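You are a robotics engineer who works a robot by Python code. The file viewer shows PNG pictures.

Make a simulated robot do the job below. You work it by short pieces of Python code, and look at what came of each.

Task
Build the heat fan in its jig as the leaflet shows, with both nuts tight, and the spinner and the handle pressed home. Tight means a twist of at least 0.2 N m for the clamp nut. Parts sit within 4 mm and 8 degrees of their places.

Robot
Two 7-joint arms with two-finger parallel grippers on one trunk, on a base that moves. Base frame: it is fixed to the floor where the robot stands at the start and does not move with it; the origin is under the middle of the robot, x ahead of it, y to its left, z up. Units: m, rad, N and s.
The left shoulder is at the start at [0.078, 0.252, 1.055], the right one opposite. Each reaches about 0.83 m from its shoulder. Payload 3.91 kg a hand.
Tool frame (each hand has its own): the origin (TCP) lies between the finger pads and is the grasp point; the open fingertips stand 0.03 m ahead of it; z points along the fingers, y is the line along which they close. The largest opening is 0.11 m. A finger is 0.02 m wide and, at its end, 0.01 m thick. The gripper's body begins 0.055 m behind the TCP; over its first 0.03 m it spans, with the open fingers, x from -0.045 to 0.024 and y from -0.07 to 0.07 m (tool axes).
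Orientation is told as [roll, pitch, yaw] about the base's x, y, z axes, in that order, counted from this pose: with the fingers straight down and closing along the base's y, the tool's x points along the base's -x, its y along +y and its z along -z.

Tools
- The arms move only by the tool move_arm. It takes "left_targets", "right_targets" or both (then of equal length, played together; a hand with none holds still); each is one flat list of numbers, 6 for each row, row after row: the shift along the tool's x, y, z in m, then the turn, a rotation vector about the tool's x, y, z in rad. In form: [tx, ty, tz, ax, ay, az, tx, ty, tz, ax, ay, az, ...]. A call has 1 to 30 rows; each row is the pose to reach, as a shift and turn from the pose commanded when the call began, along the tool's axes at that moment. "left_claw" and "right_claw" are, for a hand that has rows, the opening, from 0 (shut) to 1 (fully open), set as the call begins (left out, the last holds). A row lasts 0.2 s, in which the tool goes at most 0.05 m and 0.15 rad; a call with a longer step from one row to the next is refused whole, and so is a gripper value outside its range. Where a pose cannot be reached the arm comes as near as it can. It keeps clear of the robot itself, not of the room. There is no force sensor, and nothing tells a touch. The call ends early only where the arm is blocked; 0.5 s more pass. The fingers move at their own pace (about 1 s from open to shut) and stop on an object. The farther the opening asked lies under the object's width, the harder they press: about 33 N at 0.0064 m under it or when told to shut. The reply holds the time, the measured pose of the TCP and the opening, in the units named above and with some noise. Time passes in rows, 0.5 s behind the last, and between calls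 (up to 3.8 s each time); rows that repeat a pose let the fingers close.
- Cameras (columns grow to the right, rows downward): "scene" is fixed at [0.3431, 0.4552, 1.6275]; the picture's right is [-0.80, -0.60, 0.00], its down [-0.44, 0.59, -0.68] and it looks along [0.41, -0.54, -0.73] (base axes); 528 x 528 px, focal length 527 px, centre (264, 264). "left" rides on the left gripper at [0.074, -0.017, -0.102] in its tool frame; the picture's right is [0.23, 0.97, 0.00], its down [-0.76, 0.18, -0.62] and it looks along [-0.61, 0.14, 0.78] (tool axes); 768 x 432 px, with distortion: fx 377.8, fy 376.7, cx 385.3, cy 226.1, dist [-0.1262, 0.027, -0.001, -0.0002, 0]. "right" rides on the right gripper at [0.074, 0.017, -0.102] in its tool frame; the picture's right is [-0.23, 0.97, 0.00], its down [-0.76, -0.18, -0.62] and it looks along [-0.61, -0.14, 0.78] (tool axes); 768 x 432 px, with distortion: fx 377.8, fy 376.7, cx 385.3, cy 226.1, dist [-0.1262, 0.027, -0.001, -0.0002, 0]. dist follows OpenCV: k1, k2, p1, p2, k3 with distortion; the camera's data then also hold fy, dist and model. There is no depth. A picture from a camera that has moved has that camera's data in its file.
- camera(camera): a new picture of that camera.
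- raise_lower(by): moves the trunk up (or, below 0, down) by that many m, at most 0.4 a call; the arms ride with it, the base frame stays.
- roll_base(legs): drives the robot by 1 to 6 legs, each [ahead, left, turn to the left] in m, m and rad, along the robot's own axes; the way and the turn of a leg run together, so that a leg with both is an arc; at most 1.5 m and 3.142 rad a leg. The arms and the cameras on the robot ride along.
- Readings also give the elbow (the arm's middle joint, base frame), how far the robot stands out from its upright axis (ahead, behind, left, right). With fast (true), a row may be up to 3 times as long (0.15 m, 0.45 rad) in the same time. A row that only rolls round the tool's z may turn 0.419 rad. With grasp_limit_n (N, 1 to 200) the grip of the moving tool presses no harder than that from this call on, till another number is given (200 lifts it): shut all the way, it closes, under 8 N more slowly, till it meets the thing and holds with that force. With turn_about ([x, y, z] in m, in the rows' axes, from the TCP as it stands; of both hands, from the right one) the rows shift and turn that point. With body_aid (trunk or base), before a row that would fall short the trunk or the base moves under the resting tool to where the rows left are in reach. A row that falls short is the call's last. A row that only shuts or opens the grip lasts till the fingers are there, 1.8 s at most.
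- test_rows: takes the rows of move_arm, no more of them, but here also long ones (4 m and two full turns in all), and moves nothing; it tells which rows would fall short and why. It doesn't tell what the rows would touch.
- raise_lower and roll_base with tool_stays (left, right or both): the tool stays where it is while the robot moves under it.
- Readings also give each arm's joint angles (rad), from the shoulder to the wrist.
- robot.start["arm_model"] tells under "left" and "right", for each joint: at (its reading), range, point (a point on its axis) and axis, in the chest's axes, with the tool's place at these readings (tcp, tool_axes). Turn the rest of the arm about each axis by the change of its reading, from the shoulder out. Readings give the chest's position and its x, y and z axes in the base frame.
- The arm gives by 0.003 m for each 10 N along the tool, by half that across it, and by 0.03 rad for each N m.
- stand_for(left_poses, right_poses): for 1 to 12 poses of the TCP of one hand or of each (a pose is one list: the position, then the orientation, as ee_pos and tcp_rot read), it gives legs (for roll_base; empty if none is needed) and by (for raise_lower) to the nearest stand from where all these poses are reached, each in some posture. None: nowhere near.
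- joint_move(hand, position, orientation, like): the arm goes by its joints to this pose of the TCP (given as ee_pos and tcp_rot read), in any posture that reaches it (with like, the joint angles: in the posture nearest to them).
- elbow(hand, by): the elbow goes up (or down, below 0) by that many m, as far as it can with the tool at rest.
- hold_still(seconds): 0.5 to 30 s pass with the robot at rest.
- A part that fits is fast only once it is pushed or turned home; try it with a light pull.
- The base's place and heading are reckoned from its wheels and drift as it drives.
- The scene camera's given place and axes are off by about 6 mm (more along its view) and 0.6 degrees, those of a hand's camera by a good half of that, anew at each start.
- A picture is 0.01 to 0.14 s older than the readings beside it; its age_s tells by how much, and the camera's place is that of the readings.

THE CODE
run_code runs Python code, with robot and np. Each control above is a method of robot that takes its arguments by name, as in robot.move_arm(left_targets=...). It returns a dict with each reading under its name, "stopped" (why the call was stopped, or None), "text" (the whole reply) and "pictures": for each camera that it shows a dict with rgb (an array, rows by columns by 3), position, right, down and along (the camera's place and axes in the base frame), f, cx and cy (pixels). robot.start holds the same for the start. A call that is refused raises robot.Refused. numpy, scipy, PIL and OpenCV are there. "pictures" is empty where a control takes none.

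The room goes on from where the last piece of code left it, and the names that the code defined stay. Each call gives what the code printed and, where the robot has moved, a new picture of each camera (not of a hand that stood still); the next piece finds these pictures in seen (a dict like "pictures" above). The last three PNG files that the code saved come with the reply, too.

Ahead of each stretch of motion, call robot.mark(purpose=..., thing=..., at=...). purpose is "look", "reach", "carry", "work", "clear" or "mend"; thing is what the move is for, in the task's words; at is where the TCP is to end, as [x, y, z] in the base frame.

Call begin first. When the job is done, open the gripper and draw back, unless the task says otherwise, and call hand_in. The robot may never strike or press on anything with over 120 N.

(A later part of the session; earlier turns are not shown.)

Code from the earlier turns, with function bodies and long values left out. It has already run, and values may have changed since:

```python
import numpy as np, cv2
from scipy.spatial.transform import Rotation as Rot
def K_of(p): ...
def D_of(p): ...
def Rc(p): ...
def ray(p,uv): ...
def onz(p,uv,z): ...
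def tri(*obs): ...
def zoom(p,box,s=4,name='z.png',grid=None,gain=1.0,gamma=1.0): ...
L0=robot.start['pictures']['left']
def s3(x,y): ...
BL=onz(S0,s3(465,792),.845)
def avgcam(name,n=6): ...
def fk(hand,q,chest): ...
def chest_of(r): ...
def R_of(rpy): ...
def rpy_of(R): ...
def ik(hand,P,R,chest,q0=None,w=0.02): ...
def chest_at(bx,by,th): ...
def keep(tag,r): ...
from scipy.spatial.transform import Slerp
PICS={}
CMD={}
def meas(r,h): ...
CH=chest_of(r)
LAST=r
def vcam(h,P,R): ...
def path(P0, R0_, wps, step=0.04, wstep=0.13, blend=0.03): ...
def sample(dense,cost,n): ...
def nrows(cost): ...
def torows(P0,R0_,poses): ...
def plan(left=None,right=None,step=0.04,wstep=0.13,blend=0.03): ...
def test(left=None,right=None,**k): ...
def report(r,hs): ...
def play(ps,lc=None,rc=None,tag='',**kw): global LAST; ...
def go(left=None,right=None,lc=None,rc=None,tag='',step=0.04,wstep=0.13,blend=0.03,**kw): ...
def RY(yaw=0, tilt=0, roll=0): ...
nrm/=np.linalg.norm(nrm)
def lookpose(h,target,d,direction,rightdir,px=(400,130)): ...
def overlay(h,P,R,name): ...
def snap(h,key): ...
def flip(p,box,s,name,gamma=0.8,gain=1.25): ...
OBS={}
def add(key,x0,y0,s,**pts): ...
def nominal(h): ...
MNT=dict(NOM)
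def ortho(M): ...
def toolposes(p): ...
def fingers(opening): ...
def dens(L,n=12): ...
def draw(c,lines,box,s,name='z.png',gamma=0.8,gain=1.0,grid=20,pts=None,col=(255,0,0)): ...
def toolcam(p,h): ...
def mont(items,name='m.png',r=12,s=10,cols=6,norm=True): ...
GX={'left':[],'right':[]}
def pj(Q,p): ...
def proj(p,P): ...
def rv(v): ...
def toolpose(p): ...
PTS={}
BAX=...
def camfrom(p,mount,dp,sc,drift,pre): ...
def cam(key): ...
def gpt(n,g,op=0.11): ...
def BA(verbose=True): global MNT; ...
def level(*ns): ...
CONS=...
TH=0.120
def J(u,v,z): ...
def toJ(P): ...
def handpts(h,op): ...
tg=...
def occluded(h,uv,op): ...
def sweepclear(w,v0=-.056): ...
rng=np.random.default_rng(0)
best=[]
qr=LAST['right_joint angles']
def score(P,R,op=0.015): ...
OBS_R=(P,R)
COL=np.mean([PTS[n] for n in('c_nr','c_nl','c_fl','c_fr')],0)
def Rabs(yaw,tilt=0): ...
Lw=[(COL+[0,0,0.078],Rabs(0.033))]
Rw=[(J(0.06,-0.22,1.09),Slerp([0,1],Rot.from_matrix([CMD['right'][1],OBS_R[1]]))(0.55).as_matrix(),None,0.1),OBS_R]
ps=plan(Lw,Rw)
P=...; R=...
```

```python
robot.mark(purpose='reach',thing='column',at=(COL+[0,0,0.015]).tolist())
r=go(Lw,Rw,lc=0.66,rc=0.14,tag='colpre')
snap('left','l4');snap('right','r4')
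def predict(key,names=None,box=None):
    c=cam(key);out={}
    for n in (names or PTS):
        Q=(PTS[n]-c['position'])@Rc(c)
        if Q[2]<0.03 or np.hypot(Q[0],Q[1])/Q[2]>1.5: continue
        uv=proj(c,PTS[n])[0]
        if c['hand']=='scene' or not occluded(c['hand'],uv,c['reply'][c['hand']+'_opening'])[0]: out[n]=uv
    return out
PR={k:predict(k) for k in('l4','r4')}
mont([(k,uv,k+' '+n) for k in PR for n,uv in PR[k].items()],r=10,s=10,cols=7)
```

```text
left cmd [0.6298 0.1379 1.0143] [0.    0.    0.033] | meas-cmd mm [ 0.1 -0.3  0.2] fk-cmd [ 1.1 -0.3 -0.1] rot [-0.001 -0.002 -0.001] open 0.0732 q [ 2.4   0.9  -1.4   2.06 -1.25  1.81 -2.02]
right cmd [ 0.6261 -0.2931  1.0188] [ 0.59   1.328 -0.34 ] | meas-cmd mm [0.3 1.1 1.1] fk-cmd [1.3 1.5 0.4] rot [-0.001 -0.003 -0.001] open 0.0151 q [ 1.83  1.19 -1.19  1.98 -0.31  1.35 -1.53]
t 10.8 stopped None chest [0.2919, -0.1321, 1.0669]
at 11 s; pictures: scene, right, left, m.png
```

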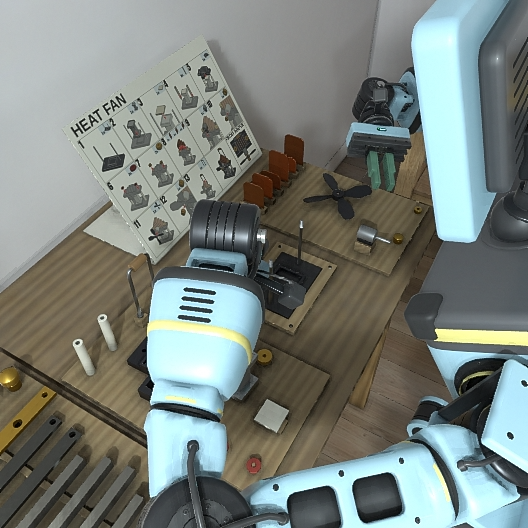

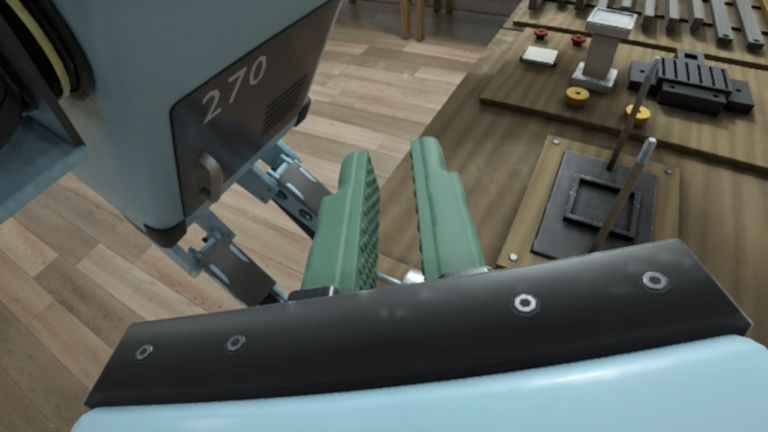

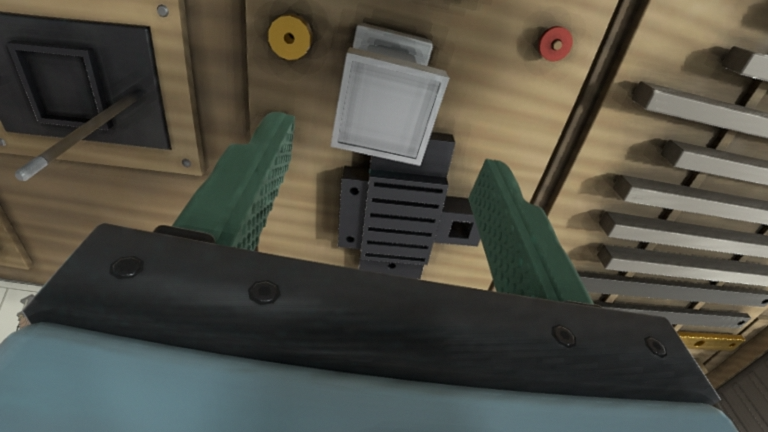

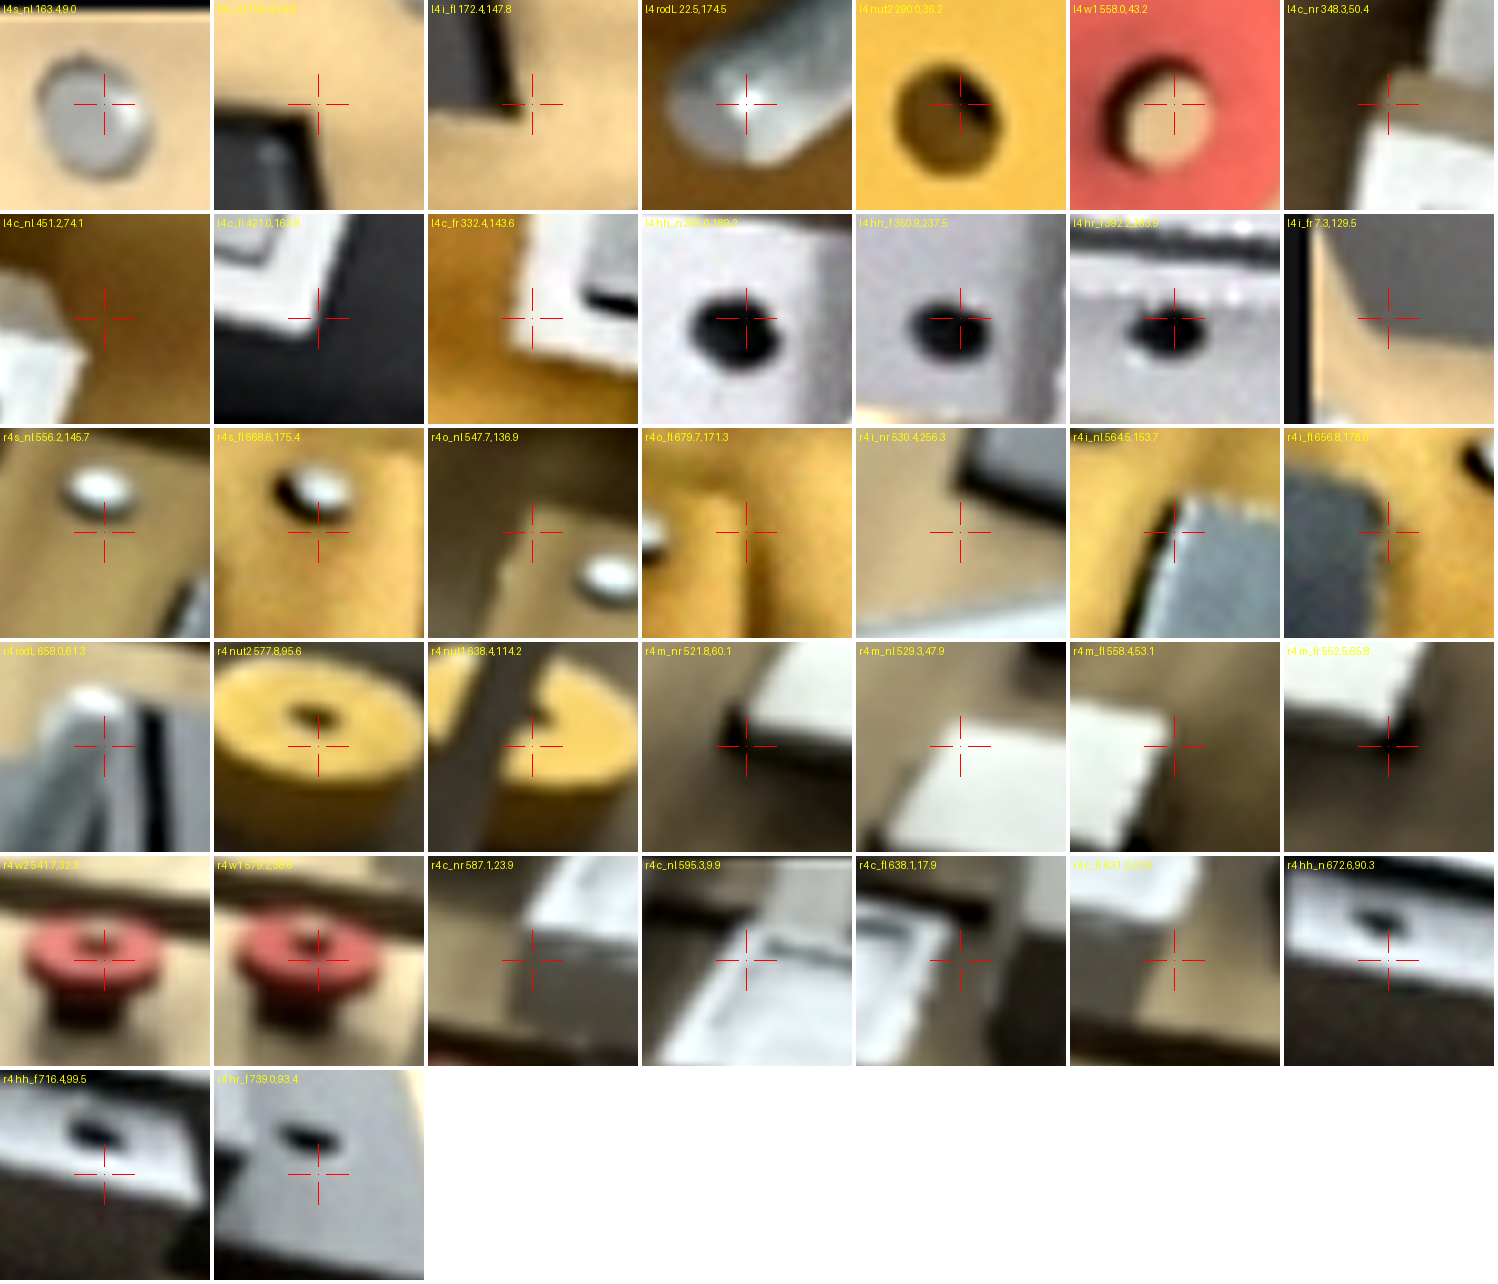

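```python
_mont=mont
def mont(items,name='m.png',r=10,s=10,cols=7,norm=True):
    global ML; ML=(items,r,s,cols); _mont(items,name,r,s,cols,norm)
ML=([(k,uv,k+' '+n) for k in PR for n,uv in PR[k].items()],10,10,7)
def mxy(X,Y):
    items,r,s,cols=ML;W=2*r*s+s;c=int(X//(W+4));w=int(Y//(W+4));key,uv,lab=items[w*cols+c]
    return key,lab.split()[-1],np.array(uv)+[(X-c*(W+4)-(W-1)/2)/s,(Y-w*(W+4)-(W-1)/2)/s]
def picks(*XY):
    for X,Y in XY:
        key,n,uv=mxy(X,Y)
        if n[:3] in('tn_','tf_'): h=PICS[key]['hand'];GX[h].append((n,PICS[key]['reply'][h+'_opening'],uv))
        else: OBS.setdefault(key,{})[n]=uv
picks((95,121),(308,115),(523,122),(714,122),(948,120),(1167,122),(1372,121),(90,350),(311,339),(509,346),(737,334),(950,332),(1169,333),
 (99,491),(314,492),(532,503),(742,497),(948,488),(1174,495),(1385,490),(92,701),(314,718),(528,714),(743,722),(955,720),(1170,714),(1390,725),
 (98,932),(314,931),(523,921),(748,920),(955,922),(1182,922),(1379,922),(96,1135),(310,1140))
sd=BA()
def tips(key):
    p=PICS[key];h=p['hand'];op=p['reply'][h+'_opening'];t,M=MNT[h]
    return [(key,pj((np.array([gpt(n,BAX['g'],op)])-t)@M,L0)[0],key+' '+n) for n in('tn_m','tf_m','tn_p','tf_p')]
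mont(tips('l4')+tips('r4')+[('l4',proj(cam('l4'),PTS['s_fl'])[0],'s_fl'),('l4',proj(cam('l4'),PTS['o_fl'])[0],'o_fl'),('l4',proj(cam('l4'),PTS['s_fr'])[0],'s_fr'),('r4',proj(cam('r4'),PTS['s_nr'])[0],'s_nr'),('r4',(652,141),'rodR'),('r1',(534,112),'rodR')])
```

```text
left [-5.4 -0.3  0.2 -0.2  1.  -5.9] +- [0.4 0.2 0.7 1.  1.5 1.1]
right [-0.9 -2.7 -0.7  5.9  1.7  0.8] +- [0.5 0.2 0.7 0.9 1.5 1. ]
scene [ -5.7   3.4  -5.1   3.6   2.9 -10.4] +- [2.6 2.1 2.8 2.7 3.3 1.6]
drift [-2.4 -0.2  3.9] +- [0.8 1.4 2. ]
g [  9.6   0.8  29.5  22.8  25.5  46.4 -64.1  22.9 -64.2] +- [0.1 0.3 0.6 0.4 0.3 0.4 0.6 0.4 0.6]
l1 rms 0.18 [] [ 0.1 -0.1  0.4  0.2 -0.1 -0.1]
r1 rms 0.18 [] [ 0.1  0.2  0.   0.3 -0.1 -0.6]
s0 rms 0.21 [] 
l0 rms 0.29 [] [-0.3 -0.1 -0.2 -0.2  0.7 -0.1]
r0 rms 0.38 [] [ 0.3  0.1  0.   0.1 -0.2 -0.2]
l4 rms 0.13 [] [-0.3 -0.1 -0.1 -0.3  0.4  0.3]
r4 rms 0.28 [] [ 0.1 -0.1 -0.2 -0.4 -0.2 -0.1]
gleft rms 0.3 [] 
gright rms 0.25 []
at 11 s; pictures: m.png
```

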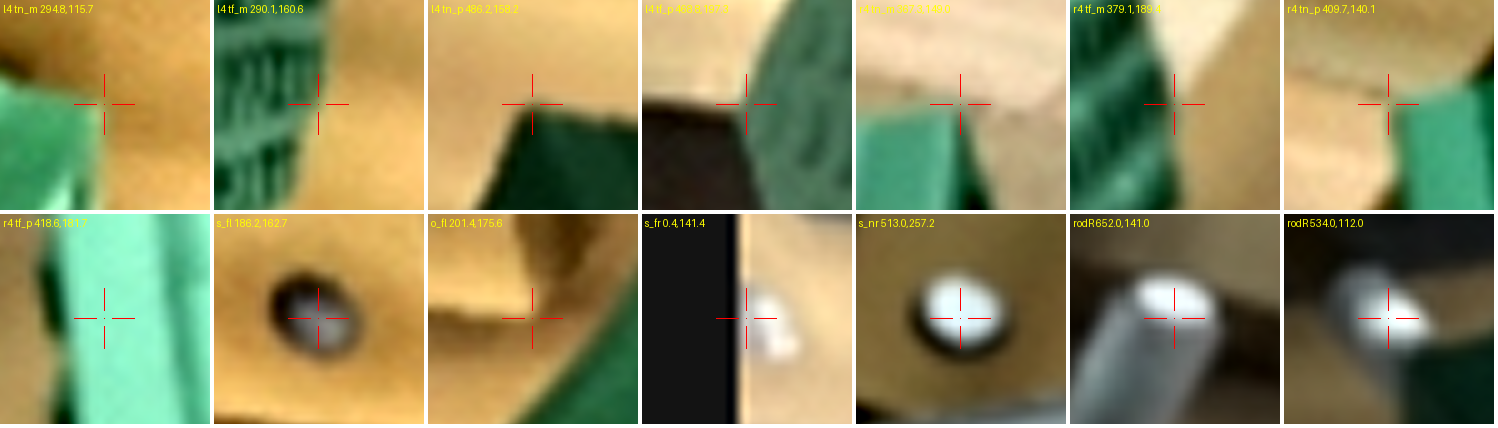

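```python
picks((103,106),(527,104),(961,103),(1388,99),(316,316),(534,317),(960,316),(1176,298))
CONS.append(level('rodL','rodR'))
import re
sd=BA()
JO=np.mean([PTS[n] for n in ('i_nr','i_nl','i_fl','i_fr')],0)
d=PTS['s_nl']-PTS['s_nr']+PTS['s_fl']-PTS['s_fr'];print('jig yaw',np.arctan2(-d[0],d[1]),JO)
for n in PTS: print(n,PTS[n],toJ(PTS[n])*1e3,(sd[n]*1e3).round(1))
zoom(PICS['l4'],(0,0,210,190),7,'z.png',grid=20,gamma=0.6)
zoom(PICS['r4'],(500,0,768,270),5,'z2.png',grid=20,gamma=0.6)
zoom(PICS['l4'],(310,10,490,290),5,'z3.png',grid=20,gamma=0.8)
```

```text
left [-5.4 -0.3  0.3 -0.2  1.1 -5.9] +- [0.3 0.2 0.6 1.  1.4 1.1]
right [-0.9 -2.8 -0.6  5.8  1.6  0.7] +- [0.3 0.2 0.6 0.8 1.4 1. ]
scene [ -5.3   3.8  -4.7   3.4   3.6 -10.3] +- [2.5 2.  2.7 2.6 3.2 1.5]
drift [-2.5 -0.2  3.8] +- [0.8 1.3 2. ]
g [  9.6   0.8  29.6  22.9  25.4  46.2 -64.1  23.  -64.2] +- [0.1 0.1 0.5 0.4 0.2 0.3 0.5 0.3 0.5]
l1 rms 0.18 [] [ 0.1 -0.1  0.4  0.2 -0.2 -0.1]
r1 rms 0.18 [] [ 0.1  0.2  0.   0.3  0.  -0.6]
s0 rms 0.22 [] 
l0 rms 0.29 [] [-0.3 -0.1 -0.2 -0.2  0.6 -0.1]
r0 rms 0.38 [] [ 0.3  0.1  0.   0.1 -0.1 -0.1]
l4 rms 0.13 [] [-0.3 -0.1 -0.1 -0.3  0.3  0.4]
r4 rms 0.26 [] [ 0.1 -0.1 -0.2 -0.4 -0.2 -0. ]
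gleft rms 0.28 [] 
gright rms 0.27 [] 
jig yaw 0.11565368810327877 [ 0.6932 -0.0849  0.8591]
s_nr [ 0.6469 -0.1719  0.8591] [-56.313  -80.7862 859.0704] [0.5 0.4 0.7]
s_nl [ 0.6283 -0.011   0.8591] [-55.5789  81.1679 859.0535] [0.5 0.4 0.7]
s_fl [0.7396 0.0018 0.8591] [ 56.4305  80.603  859.1138] [0.6 0.5 0.7]
o_nr [ 0.6375 -0.1843  0.859 ] [-67.1427 -92.0055 859.0187] [0.5 0.5 0.7]
o_nl [ 0.6159 -0.0018  0.859 ] [-66.7534  91.7514 859.0327] [0.5 0.6 0.7]
o_fl [0.7488 0.0141 0.8591] [ 67.0803  91.6988 859.0591] [0.6 0.5 0.7]
i_nr [ 0.6565 -0.1602  0.8591] [-45.406  -70.3213 859.1276] [0.5 0.4 0.6]
i_nl [ 0.64   -0.0202  0.8591] [-45.0685  70.6437 859.0876] [0.5 0.4 0.6]
i_fl [ 0.7301 -0.0094  0.8591] [ 45.696   70.5682 859.1353] [0.6 0.5 0.7]
rodL [ 0.6866 -0.0294  0.9765] [  0.1012  55.9581 976.5332] [0.4 0.4 0.5]
nut2 [0.6237 0.0737 0.8724] [-50.0086 165.8336 872.4193] [0.5 0.5 0.7]
nut1 [0.6924 0.0714 0.8725] [ 17.9295 155.2723 872.4906] [0.5 0.6 0.7]
m_nr [0.5341 0.1293 0.87  ] [-132.2904  231.7034  870.0261] [0.5 0.6 0.8]
m_nl [0.5298 0.1696 0.8701] [-131.7416  272.2314  870.0569] [0.5 0.7 0.8]
m_fl [0.57   0.1741 0.8702] [-91.313  271.9702 870.1641] [0.5 0.7 0.8]
m_fr [0.5747 0.1339 0.8701] [-91.397  231.3958 870.0886] [0.5 0.6 0.8]
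w2 [0.5277 0.2286 0.8709] [-126.7944  331.1414  870.8931] [0.5 0.8 0.8]
w1 [0.5823 0.2346 0.8709] [-71.7856 330.4899 870.8841] [0.5 0.8 0.8]
c_nr [0.6063 0.1121 0.9398] [-62.6942 206.0277 939.8384] [0.4 0.5 0.6]
c_nl [0.6046 0.1604 0.9399] [-58.6146 254.147  939.8672] [0.4 0.6 0.7]
c_fl [0.6531 0.1619 0.9399] [-10.2543 249.8797 939.9163] [0.5 0.6 0.6]
c_fr [0.6544 0.1137 0.9399] [-14.7115 201.8661 939.9094] [0.5 0.5 0.6]
hh_n [0.7182 0.1361 0.8786] [ 51.2832 216.4558 878.5875] [0.6 0.6 0.7]
hh_f [0.7658 0.143  0.8786] [ 99.3427 217.5766 878.5944] [0.7 0.6 0.7]
hr_f [0.7918 0.1863 0.8724] [130.436  257.5106 872.3897] [0.8 0.8 0.8]
s_fr [ 0.7583 -0.1593  0.8591] [ 55.7557 -81.5991 859.0672] [0.8 0.6 0.7]
i_fr [ 0.7461 -0.15    0.8591] [ 44.7785 -70.8906 859.0946] [0.7 0.6 0.7]
rodR [ 0.6997 -0.1399  0.9765] [ -0.0856 -55.3045 976.4718] [0.5 0.7 0.6]
at 11 s; pictures: z.png, z2.png, z3.png
```

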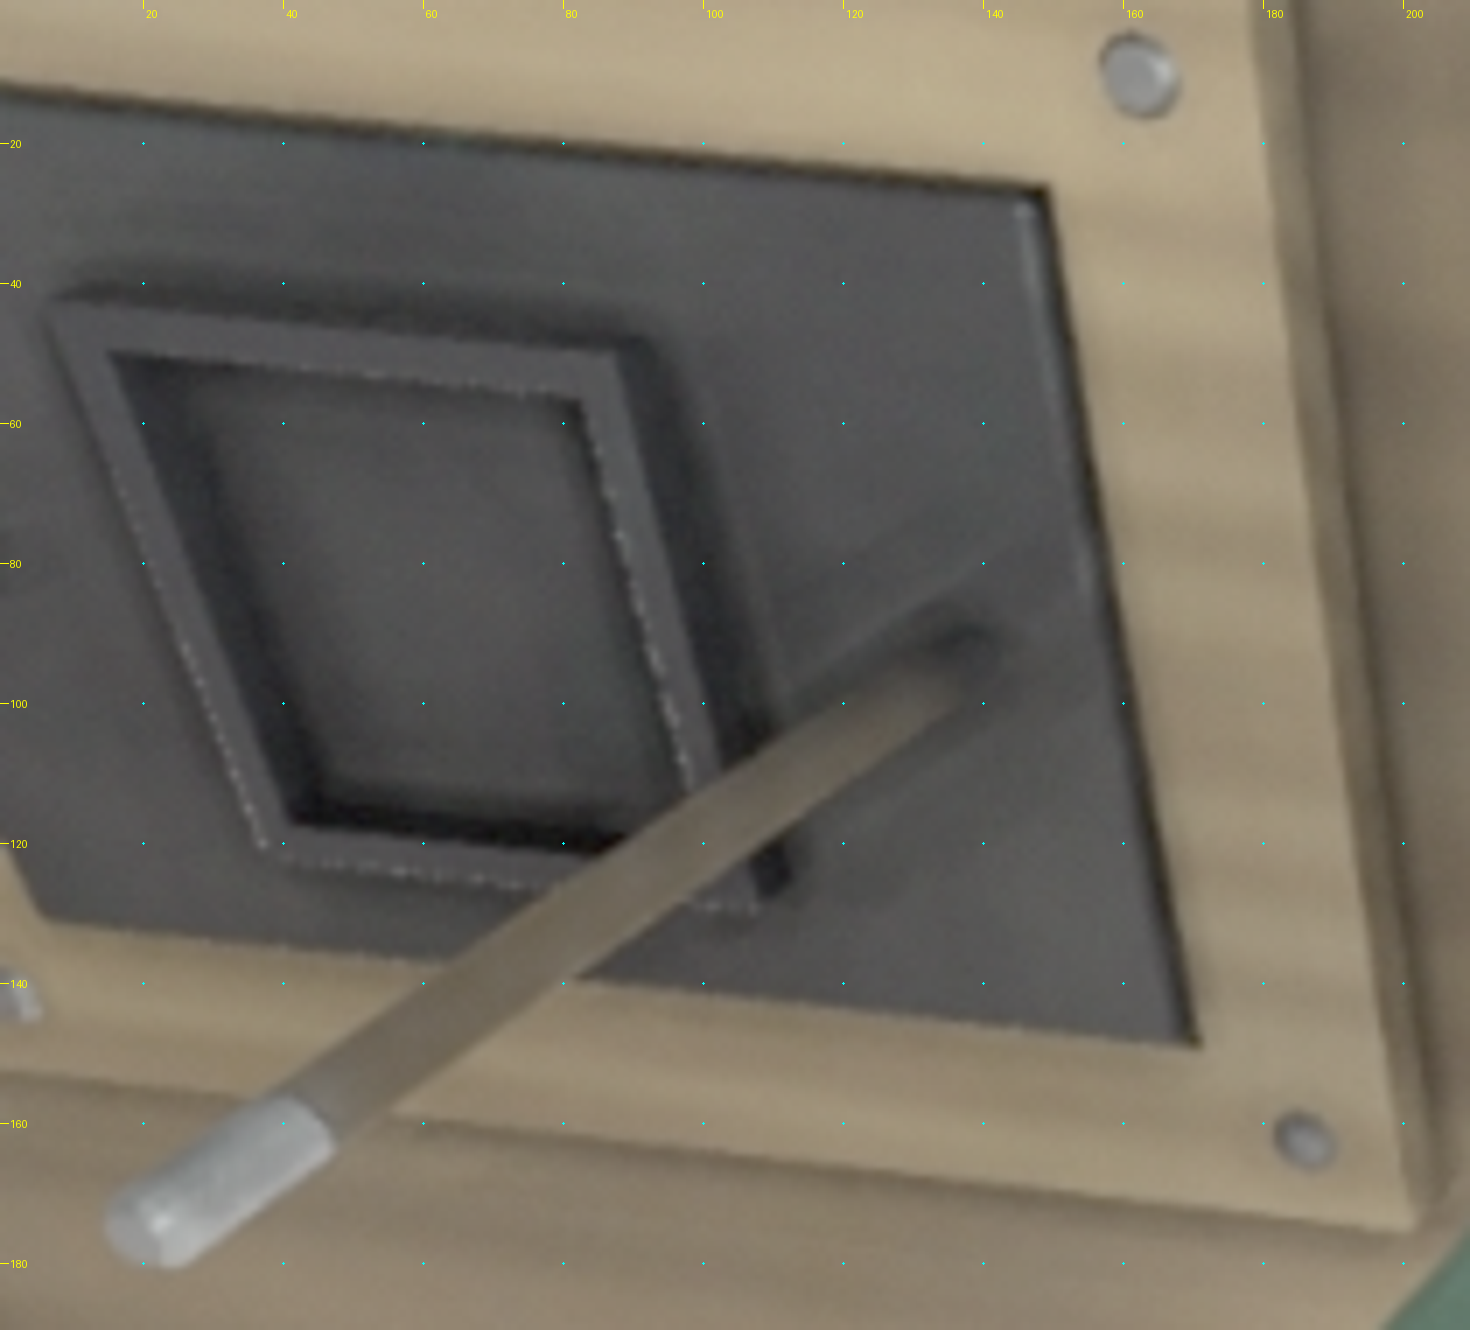

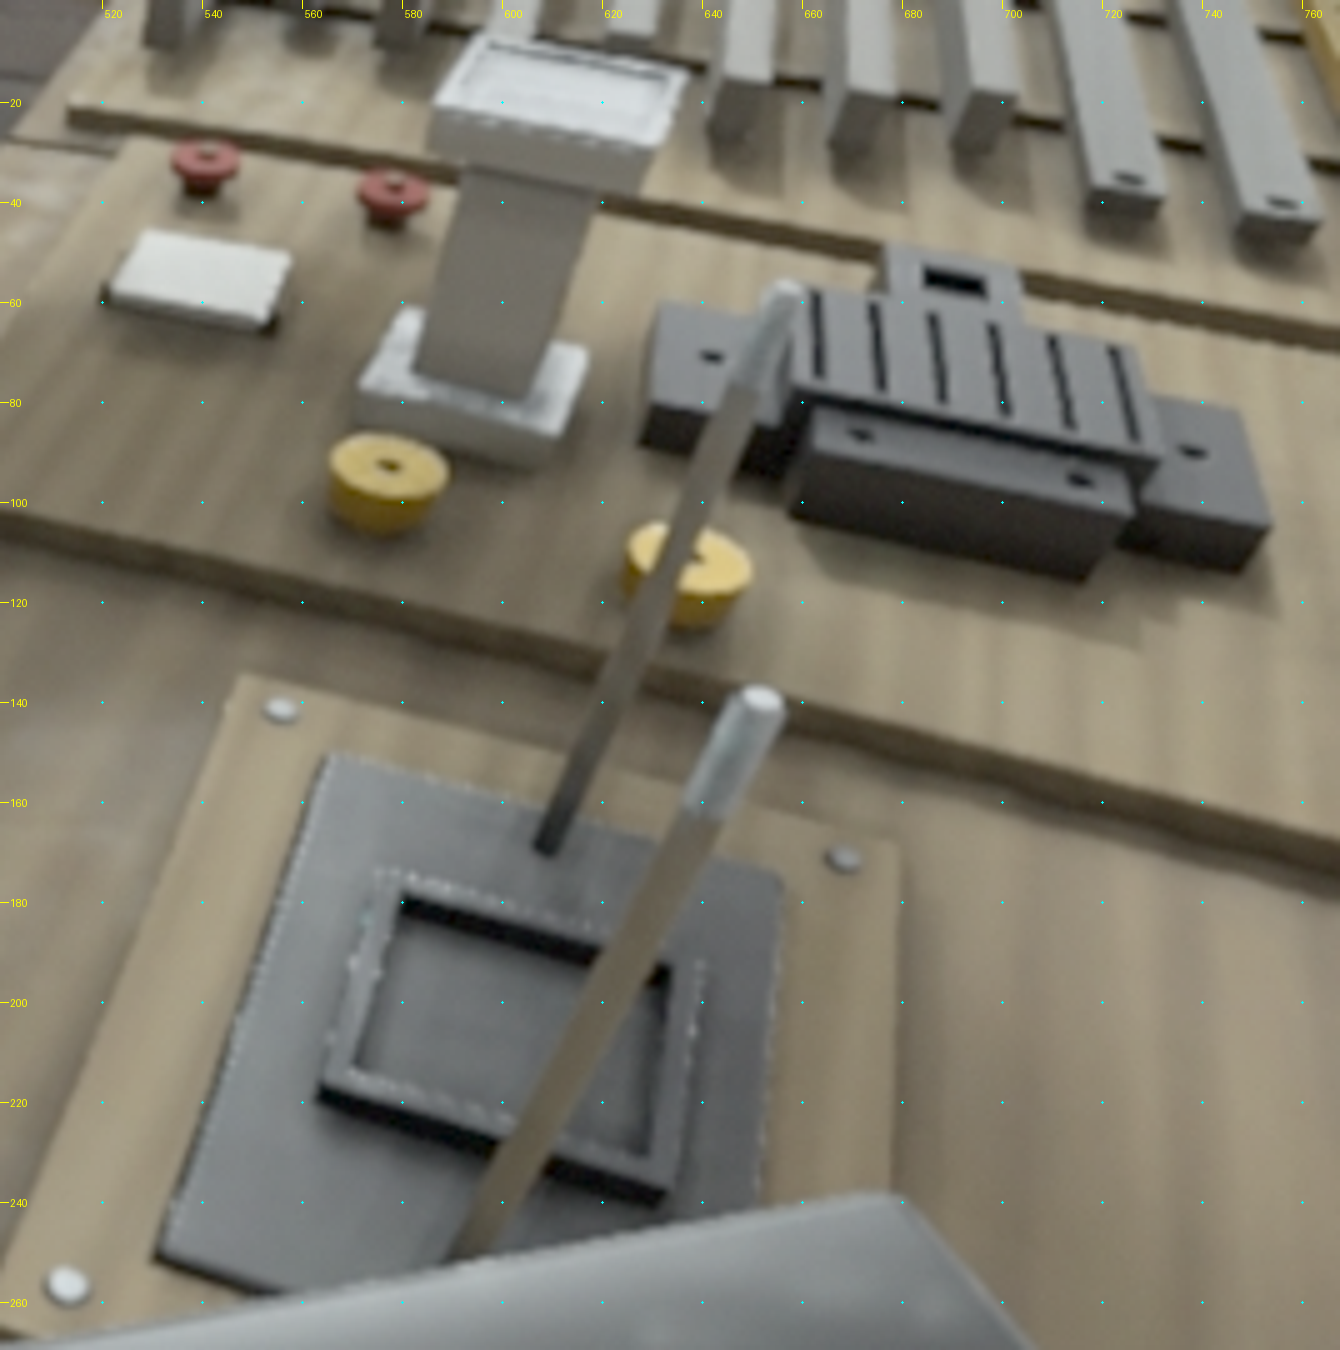

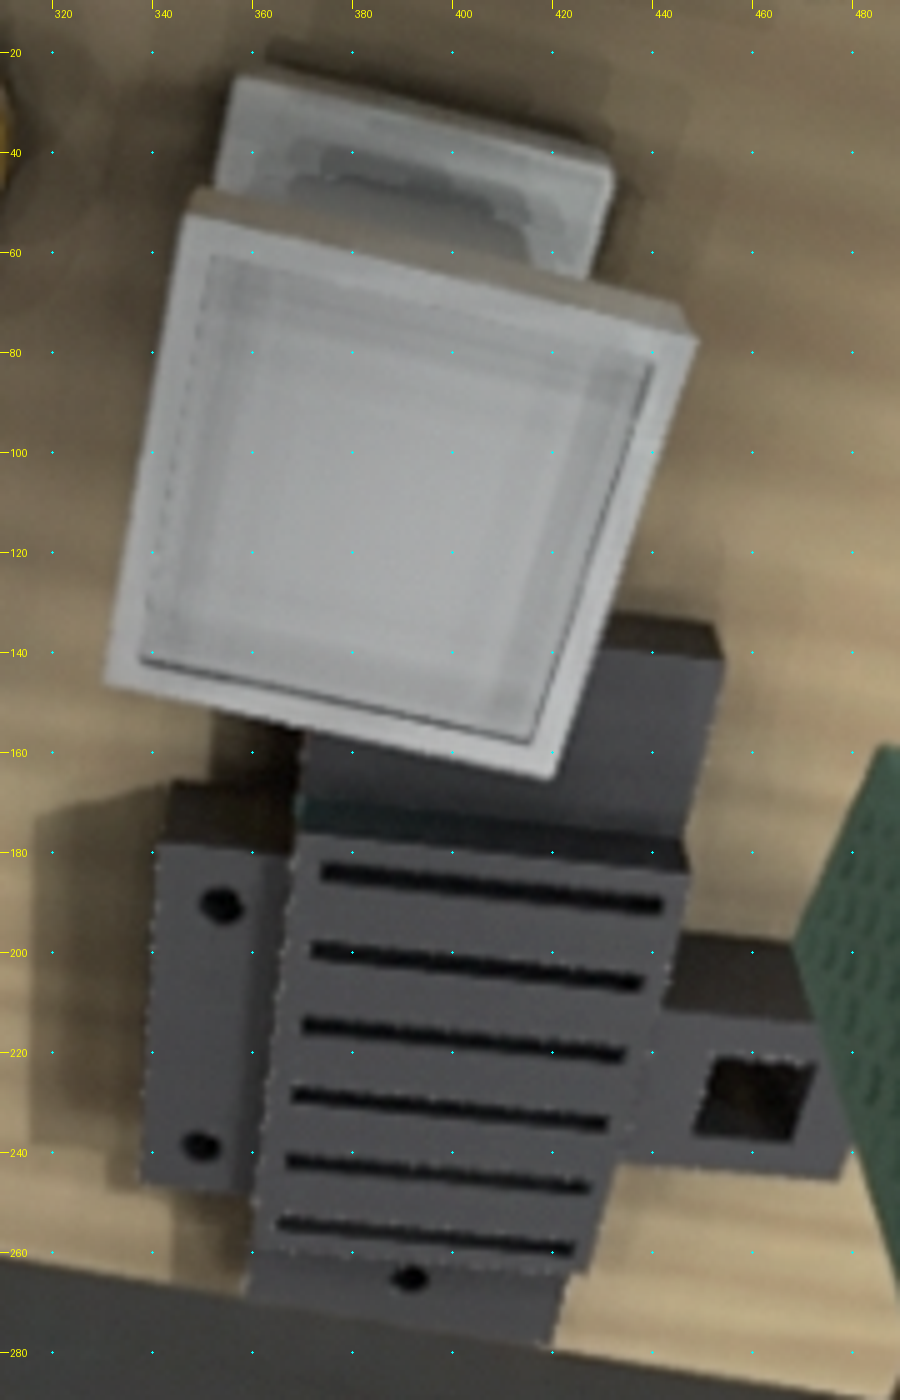

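```python
add('l4',0,0,7,p_nr=(107,352),p_nl=(582,400),p_fr=(286,824))
add('r4',500,0,5,p_nl=(402,891),p_fl=(671,964),p_fr=(648,1157),p_nr=(352,1068),bL=(546,850),f_nr=(358,385),f_fr=(561,433),f_fl=(588,348),f_nl=(402,307),hr_n=(711,356),b_fr=(1160,460),b_fl=(1135,345),
    a1r=(821,378),a1l=(815,293),a6r=(1135,441),a6l=(1114,347),k_nr=(922,287),k_fr=(988,298),k_fl=(984,273),k_nl=(922,263))
add('r1',450,0,6,p_fl=(776,514),p_fr=(508,567),p_nl=(791,235),p_nr=(503,292),bL=(948,338))
add('l1',200,20,7,p_nr=(485,440),p_nl=(786,499),p_fl=(748,767),p_fr=(471,709),bL=(950,660))
add('l4',310,10,5,f_nr=(235,75),f_nl=(615,170),b_nr=(296,832),b_nl=(690,873),b_fr=(255,1245),b_fl=(588,1274),a1r=(322,872),a1l=(663,906),a6r=(279,1223),a6l=(573,1249),k_nr=(718,1056),k_nl=(816,1062),k_fl=(793,1142),k_fr=(694,1136))
add('l1',395,30,6,f_nr=(487,401),f_nl=(704,481),f_fr=(383,617),b_nr=(418,880),b_nl=(668,928))
add('s0',120,300,8,f_fl=(783,683),f_nl=(965,805),f_nr=(1107,628),a1r=(618,463),a1l=(480,655),a6r=(332,330),a6l=(187,512),k_fr=(250,627),k_nr=(320,660),k_nl=(274,724),k_fl=(207,680))
CONS+=[level('p_nr','p_nl','p_fl','p_fr'),level('f_nr','f_nl','f_fl','f_fr'),level('b_nr','b_nl','b_fl','b_fr','a1r','a1l','a6r','a6l'),level('k_nr','k_nl','k_fl','k_fr'),level('hr_n','hr_f')]
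sd=BA()
TH=0.117
JO=np.mean([PTS[n] for n in ('i_nr','i_nl','i_fl','i_fr')],0)
def sq(pre,D=None):
    D=D or PTS;a,b,c,d=[np.array(D[pre+n]) for n in('nr','nl','fl','fr')];u=(d-a+c-b)/2;v=(b-a+c-d)/2
    return (a+b+c+d)/4,(np.arctan2(u[1],u[0])+np.arctan2(-v[0],v[1]))/2,np.linalg.norm(u),np.linalg.norm(v)
for pre in('i_','s_','p_','c_','f_','m_','b_','k_'): print(pre,sq(pre),toJ(sq(pre)[0])*1e3)
c=cam('l4');U=lambda X,Y,x0,y0,s:(x0+X/s-.5,y0+Y/s-.5)
print('top pocket',sq('t_',{'t_'+n:onz(c,U(*xy,310,10,5),PTS['c_nr'][2]) for n,xy in dict(fr=(138,660),fl=(533,744),nl=(655,362),nr=(212,254)).items()}))
for n in('bL','rodL','rodR','hr_n','hr_f','hh_n','hh_f','a1r','a1l','a6r','a6l'):print(n,PTS[n],toJ(PTS[n])*1e3)
def below(c,uv,P):
    o,d=ray(c,uv);t=((P-o)[:2]@d[:2])/(d[:2]@d[:2]);return (o+t*d)[2]
c=cam('r4')
print('foot bottom',below(c,U(548,470,500,0,5),PTS['f_fr']),'flange bottom',below(c,U(640,193,500,0,5),PTS['c_fr']),'pocket floor',below(c,U(398,913,500,0,5),PTS['p_nl']),'nut bottom',below(c,U(381,535,500,0,5),PTS['nut2']+[0,-.013,0]),'thread end',below(c,U(702,812,500,0,5),PTS['rodR']))
```

```text
left [-5.5 -0.3  0.2 -0.1  1.7 -5.9] +- [0.3 0.2 0.5 1.  1.4 1. ]
right [-1.  -2.8 -0.7  5.7  2.3  0.7] +- [0.3 0.1 0.6 0.8 1.4 0.9]
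scene [ -4.6   3.5  -5.6   2.8   4.3 -10.1] +- [2.3 1.9 2.5 2.3 3.  1.5]
drift [-2.2  0.   3.4] +- [0.8 1.3 1.9]
g [  9.6   0.8  29.5  22.9  25.4  46.2 -64.2  22.9 -64.3] +- [0.1 0.1 0.5 0.4 0.2 0.3 0.5 0.3 0.5]
l1 rms 0.22 [] [ 0.1 -0.   0.4  0.3 -0.3 -0.2]
r1 rms 0.24 [] [ 0.1  0.2  0.   0.3 -0.  -0.7]
s0 rms 0.27 [] 
l0 rms 0.29 [] [-0.2 -0.2 -0.1 -0.2  0.6 -0.1]
r0 rms 0.38 [] [ 0.2  0.2  0.1  0.2 -0.1 -0.1]
l4 rms 0.19 [] [-0.3 -0.1 -0.1 -0.4  0.5  0.6]
r4 rms 0.29 [] [ 0.1 -0.1 -0.2 -0.3 -0.2  0. ]
gleft rms 0.28 [] 
gright rms 0.27 [] 
i_ (array([ 0.693 , -0.0849,  0.8592]), np.float64(0.11572336638934883), np.float64(0.09040894861736577), np.float64(0.1412083411611112)) [  0.       0.     859.2172]
s_ (array([ 0.6931, -0.0851,  0.8592]), np.float64(0.11451369021727975), np.float64(0.11195427270595074), np.float64(0.1620702066632833)) [  0.0762  -0.1543 859.1835]
p_ (array([ 0.6931, -0.0852,  0.8689]), np.float64(0.11785948131448554), np.float64(0.04810207956069013), np.float64(0.04846092411222685)) [  0.0991  -0.2528 868.893 ]
c_ (array([0.6294, 0.1369, 0.9401]), np.float64(0.0322825958314426), np.float64(0.04828646229997984), np.float64(0.0481906859849243)) [-37.2342 227.7844 940.1367]
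f_ (array([0.6293, 0.1367, 0.8701]), np.float64(0.04513024007461469), np.float64(0.047426766276029174), np.float64(0.047491827836263545)) [-37.4419 227.5523 870.1384]
m_ (array([0.552 , 0.1516, 0.8705]), np.float64(0.11246898032386224), np.float64(0.04062256891484124), np.float64(0.040508209011154914)) [-112.4037  251.3571  870.4848]
b_ (array([0.7359, 0.1777, 0.8832]), np.float64(0.14972136749148582), np.float64(0.08161452187889737), np.float64(0.057428514650435934)) [ 73.2537 255.8078 883.1997]
k_ (array([0.7288, 0.2256, 0.8828]), np.float64(0.16079238258021455), np.float64(0.01623701730733916), np.float64(0.015827066424576167)) [ 71.8096 304.2621 882.8086]
top pocket (array([0.6292, 0.1367, 0.9401]), np.float64(0.03415435097246409), np.float64(0.04142486485189336), np.float64(0.04178286066877542))
bL [ 0.6867 -0.0306  0.8626] [  0.0564  54.7526 862.6051]
rodL [ 0.6865 -0.0293  0.9766] [  0.0497  55.9757 976.5744]
rodR [ 0.6997 -0.1399  0.9765] [  0.1955 -55.3238 976.4948]
hr_n [0.6803 0.17   0.8725] [ 17.0802 254.6453 872.5487]
hr_f [0.7916 0.1862 0.8726] [129.5261 257.7951 872.5618]
hh_n [0.718  0.136  0.8788] [ 50.5614 216.543  878.7958]
hh_f [0.7655 0.1429 0.8788] [ 98.5785 217.804  878.7971]
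a1r [0.7053 0.1483 0.8833] [ 39.4223 230.2093 883.3056]
a1l [0.6977 0.1979 0.8832] [ 37.6715 280.3341 883.188 ]
a6r [0.7744 0.1587 0.8833] [109.2538 232.4411 883.2824]
a6l [0.7675 0.2081 0.8832] [108.1483 282.3906 883.1714]
foot bottom 0.8603681447989966 flange bottom 0.9297330424044111 pocket floor 0.8629360147789188 nut bottom 0.8620310747200592 thread end 0.9588849810542807
at 11 s; pictures: none, as the robot has not moved
```

```python
def onplane(c,uv,P0,n):
    o,d=ray(c,uv);return o+d*((np.array(P0)-o)@n)/(d@n)
tc=toolcam(PICS['l1'],'left')
for xy in [(455,66),(425,68),(400,85),(335,155),(270,157),(235,190),(130,290),(40,385),(1385,272),(1420,300),(1480,395),(1520,412),(1705,695)]:
    uv=U(*xy,80,80,3); print(xy,[(onplane(tc,uv,[x,0,0],np.array([1.,0,0]))*1e3).round(1).tolist() for x in(0.0096,0.007)])
def rebase(h,key):
    c=cam(key);print('rebase',((c['P']-CMD[h][0])*1e3).round(2),(Rot.from_matrix(c['R']@CMD[h][1].T).as_rotvec()*1e3).round(1));CMD[h]=(c['P'].copy(),c['R'].copy())
rebase('left','l4');rebase('right','r4')
```

```text
(455, 66) [[9.6, -61.1, 30.7], [7.0, -63.1, 36.5]]
(425, 68) [[9.6, -64.0, 28.4], [7.0, -66.1, 34.1]]
(400, 85) [[9.6, -64.9, 22.5], [7.0, -67.0, 27.9]]
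(335, 155) [[9.6, -64.6, 3.3], [7.0, -66.7, 8.0]]
(270, 157) [[9.6, -70.1, 0.5], [7.0, -72.4, 5.0]]
(235, 190) [[9.6, -70.1, -6.9], [7.0, -72.4, -2.7]]
(130, 290) [[9.6, -70.3, -25.3], [7.0, -72.6, -22.0]]
(40, 385) [[9.6, -70.0, -38.7], [7.0, -72.3, -35.9]]
(1385, 272) [[9.6, 62.4, 30.7], [7.0, 65.9, 36.6]]
(1420, 300) [[9.6, 65.5, 24.7], [7.0, 69.1, 30.3]]
(1480, 395) [[9.6, 65.1, 3.1], [7.0, 68.8, 7.8]]
(1520, 412) [[9.6, 69.9, 1.3], [7.0, 73.8, 5.8]]
(1705, 695) [[9.6, 70.1, -41.3], [7.0, 74.0, -38.7]]
rebase [ 0.15 -0.21  0.17] [-2.7 -2.6 -2.3]
rebase [0.68 1.24 0.66] [-0.3 -4.5 -1.3]
at 11 s; pictures: none, as the robot has not moved
```

```python
def grip(h,val,tag='grip',**kw):
    return play({h:[CMD[h]]},lc=val if h=='left' else None,rc=val if h=='right' else None,tag=tag,**kw)
COL=sq('c_')[0]
G=np.array([COL[0],COL[1],0.953])
r=go(left=[(G,Rabs(0.036))],step=0.025,tag='coldown')
r=grip('left',0.0)
snap('left','l5');snap('right','r5')
mont([(k,uv,k+' '+n) for k in('l5','r5') for n,uv in predict(k,['c_nr','c_nl','c_fl','c_fr','f_nr','f_fr','s_fl','o_fl','i_fl','nut1','rodL','hh_n','hh_f']).items()])
```

```text
left cmd [0.6294 0.1369 0.953 ] [0.    0.    0.036] | meas-cmd mm [-0.5 -1.3 -0.3] fk-cmd [0.2 0.6 0.9] rot [-0.003 -0.002  0.004] open 0.0732 q [ 2.3   0.93 -1.48  2.13 -1.37  1.71 -2.  ]
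t 11.8 stopped None chest [0.2909, -0.131, 1.0669]
left cmd [0.6294 0.1369 0.953 ] [0.    0.    0.036] | meas-cmd mm [-0.6 -1.4 -0.4] fk-cmd [-0.2  0.7  1. ] rot [0.005 0.001 0.005] open 0.0481 q [ 2.3   0.93 -1.48  2.13 -1.36  1.71 -2.  ]
t 12.8 stopped None chest [0.2908, -0.1309, 1.0669]
at 13 s; pictures: scene, left, m.png
```

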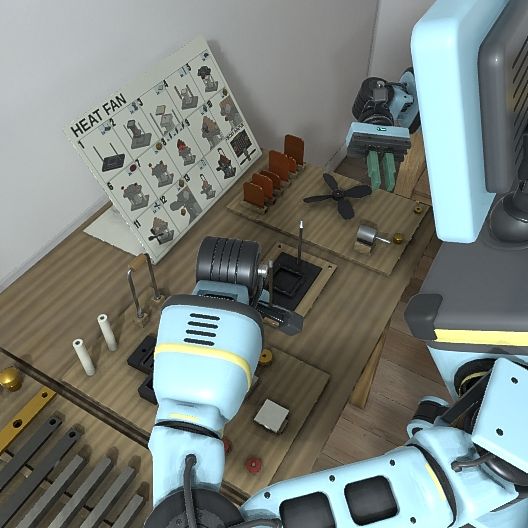

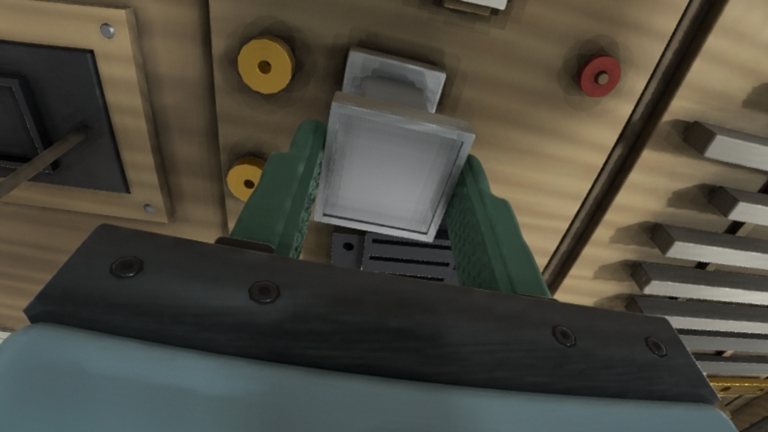

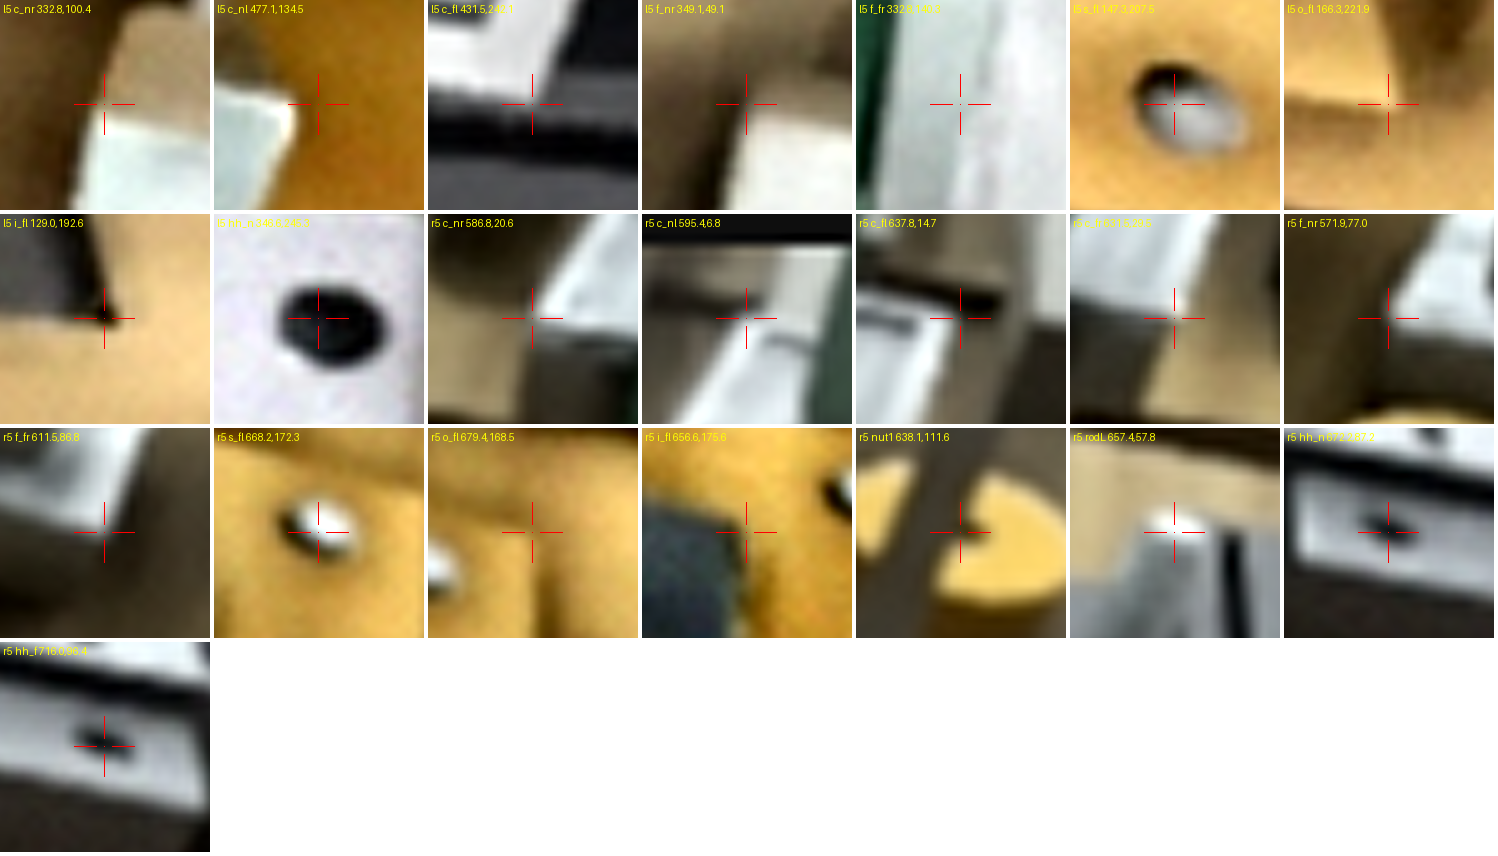

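```python
PK=sq('p_')[0]; JO=np.array([0.6931,-0.0850,0.8592])
robot.mark(purpose='carry',thing='column',at=J(0,0,0.956).tolist())
w=[(G+[0,0,0.04],Rabs(0.04),0.025,0.02),(J(-0.062,0.075,0.995),RY(-0.01),0.04,0.04),(J(-0.055,0.0,0.99),RY(0),0.03,0.03),(J(0,0,0.982),RY(0),0.02,0.01),(J(0,0,0.967),RY(0),0.012)]
ps=plan(left=w)
for P,R in ps['left']:
    a=toJ(P);print((a*1e3).round(0),'gap',round(1e3*(min(np.hypot(max(abs(a[0])-.024,0),max(abs(a[1]-.056)-.024,0)),np.hypot(max(abs(a[0])-.01,0),max(abs(a[1]-.056)-.04,0)))-.003)),end='; ')
r=play(ps,tag='colhover')
snap('left','l6');snap('right','r6')
mont([(k,uv,k+' '+n) for k in('l6',) for n,uv in predict(k,['s_nr','s_nl','s_fl','s_fr','i_nr','i_nl','i_fl','i_fr','nut1','nut2','rodL','rodR','p_nr','p_nl']).items()])
zoom(PICS['r6'],(520,90,720,270),6,'z2.png',grid=20,gamma=0.6)
zoom(PICS['l6'],(300,20,500,260),5,'z.png',grid=20,gamma=0.7)
```

```text
[-37. 228. 967.] gap 132; [-39. 220. 990.] gap 125; [-44. 185. 994.] gap 93; [-50. 149. 994.] gap 64; [-56. 113. 995.] gap 43; [-59.  79. 994.] gap 32; [-59.  49. 993.] gap 32; [-56.  21. 991.] gap 31; [-43.   3. 988.] gap 31; [-24.  -0. 986.] gap 18; [ -6.  -0. 983.] gap 13; [  0.   0. 973.] gap 13; [  0.   0. 967.] gap 13; left cmd [ 0.6931 -0.085   0.967 ] [0.    0.    0.117] | meas-cmd mm [ 1.4  0.2 -0.5] fk-cmd [ 1.1 -0.4 -1. ] rot [0.005 0.001 0.002] open 0.0481 q [ 2.36  0.23 -1.53  1.67 -1.35  1.64 -1.69]
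t 15.9 stopped None chest [0.2917, -0.1328, 1.0669]
at 16 s; pictures: scene, left, m.png, z2.png, z.png
```

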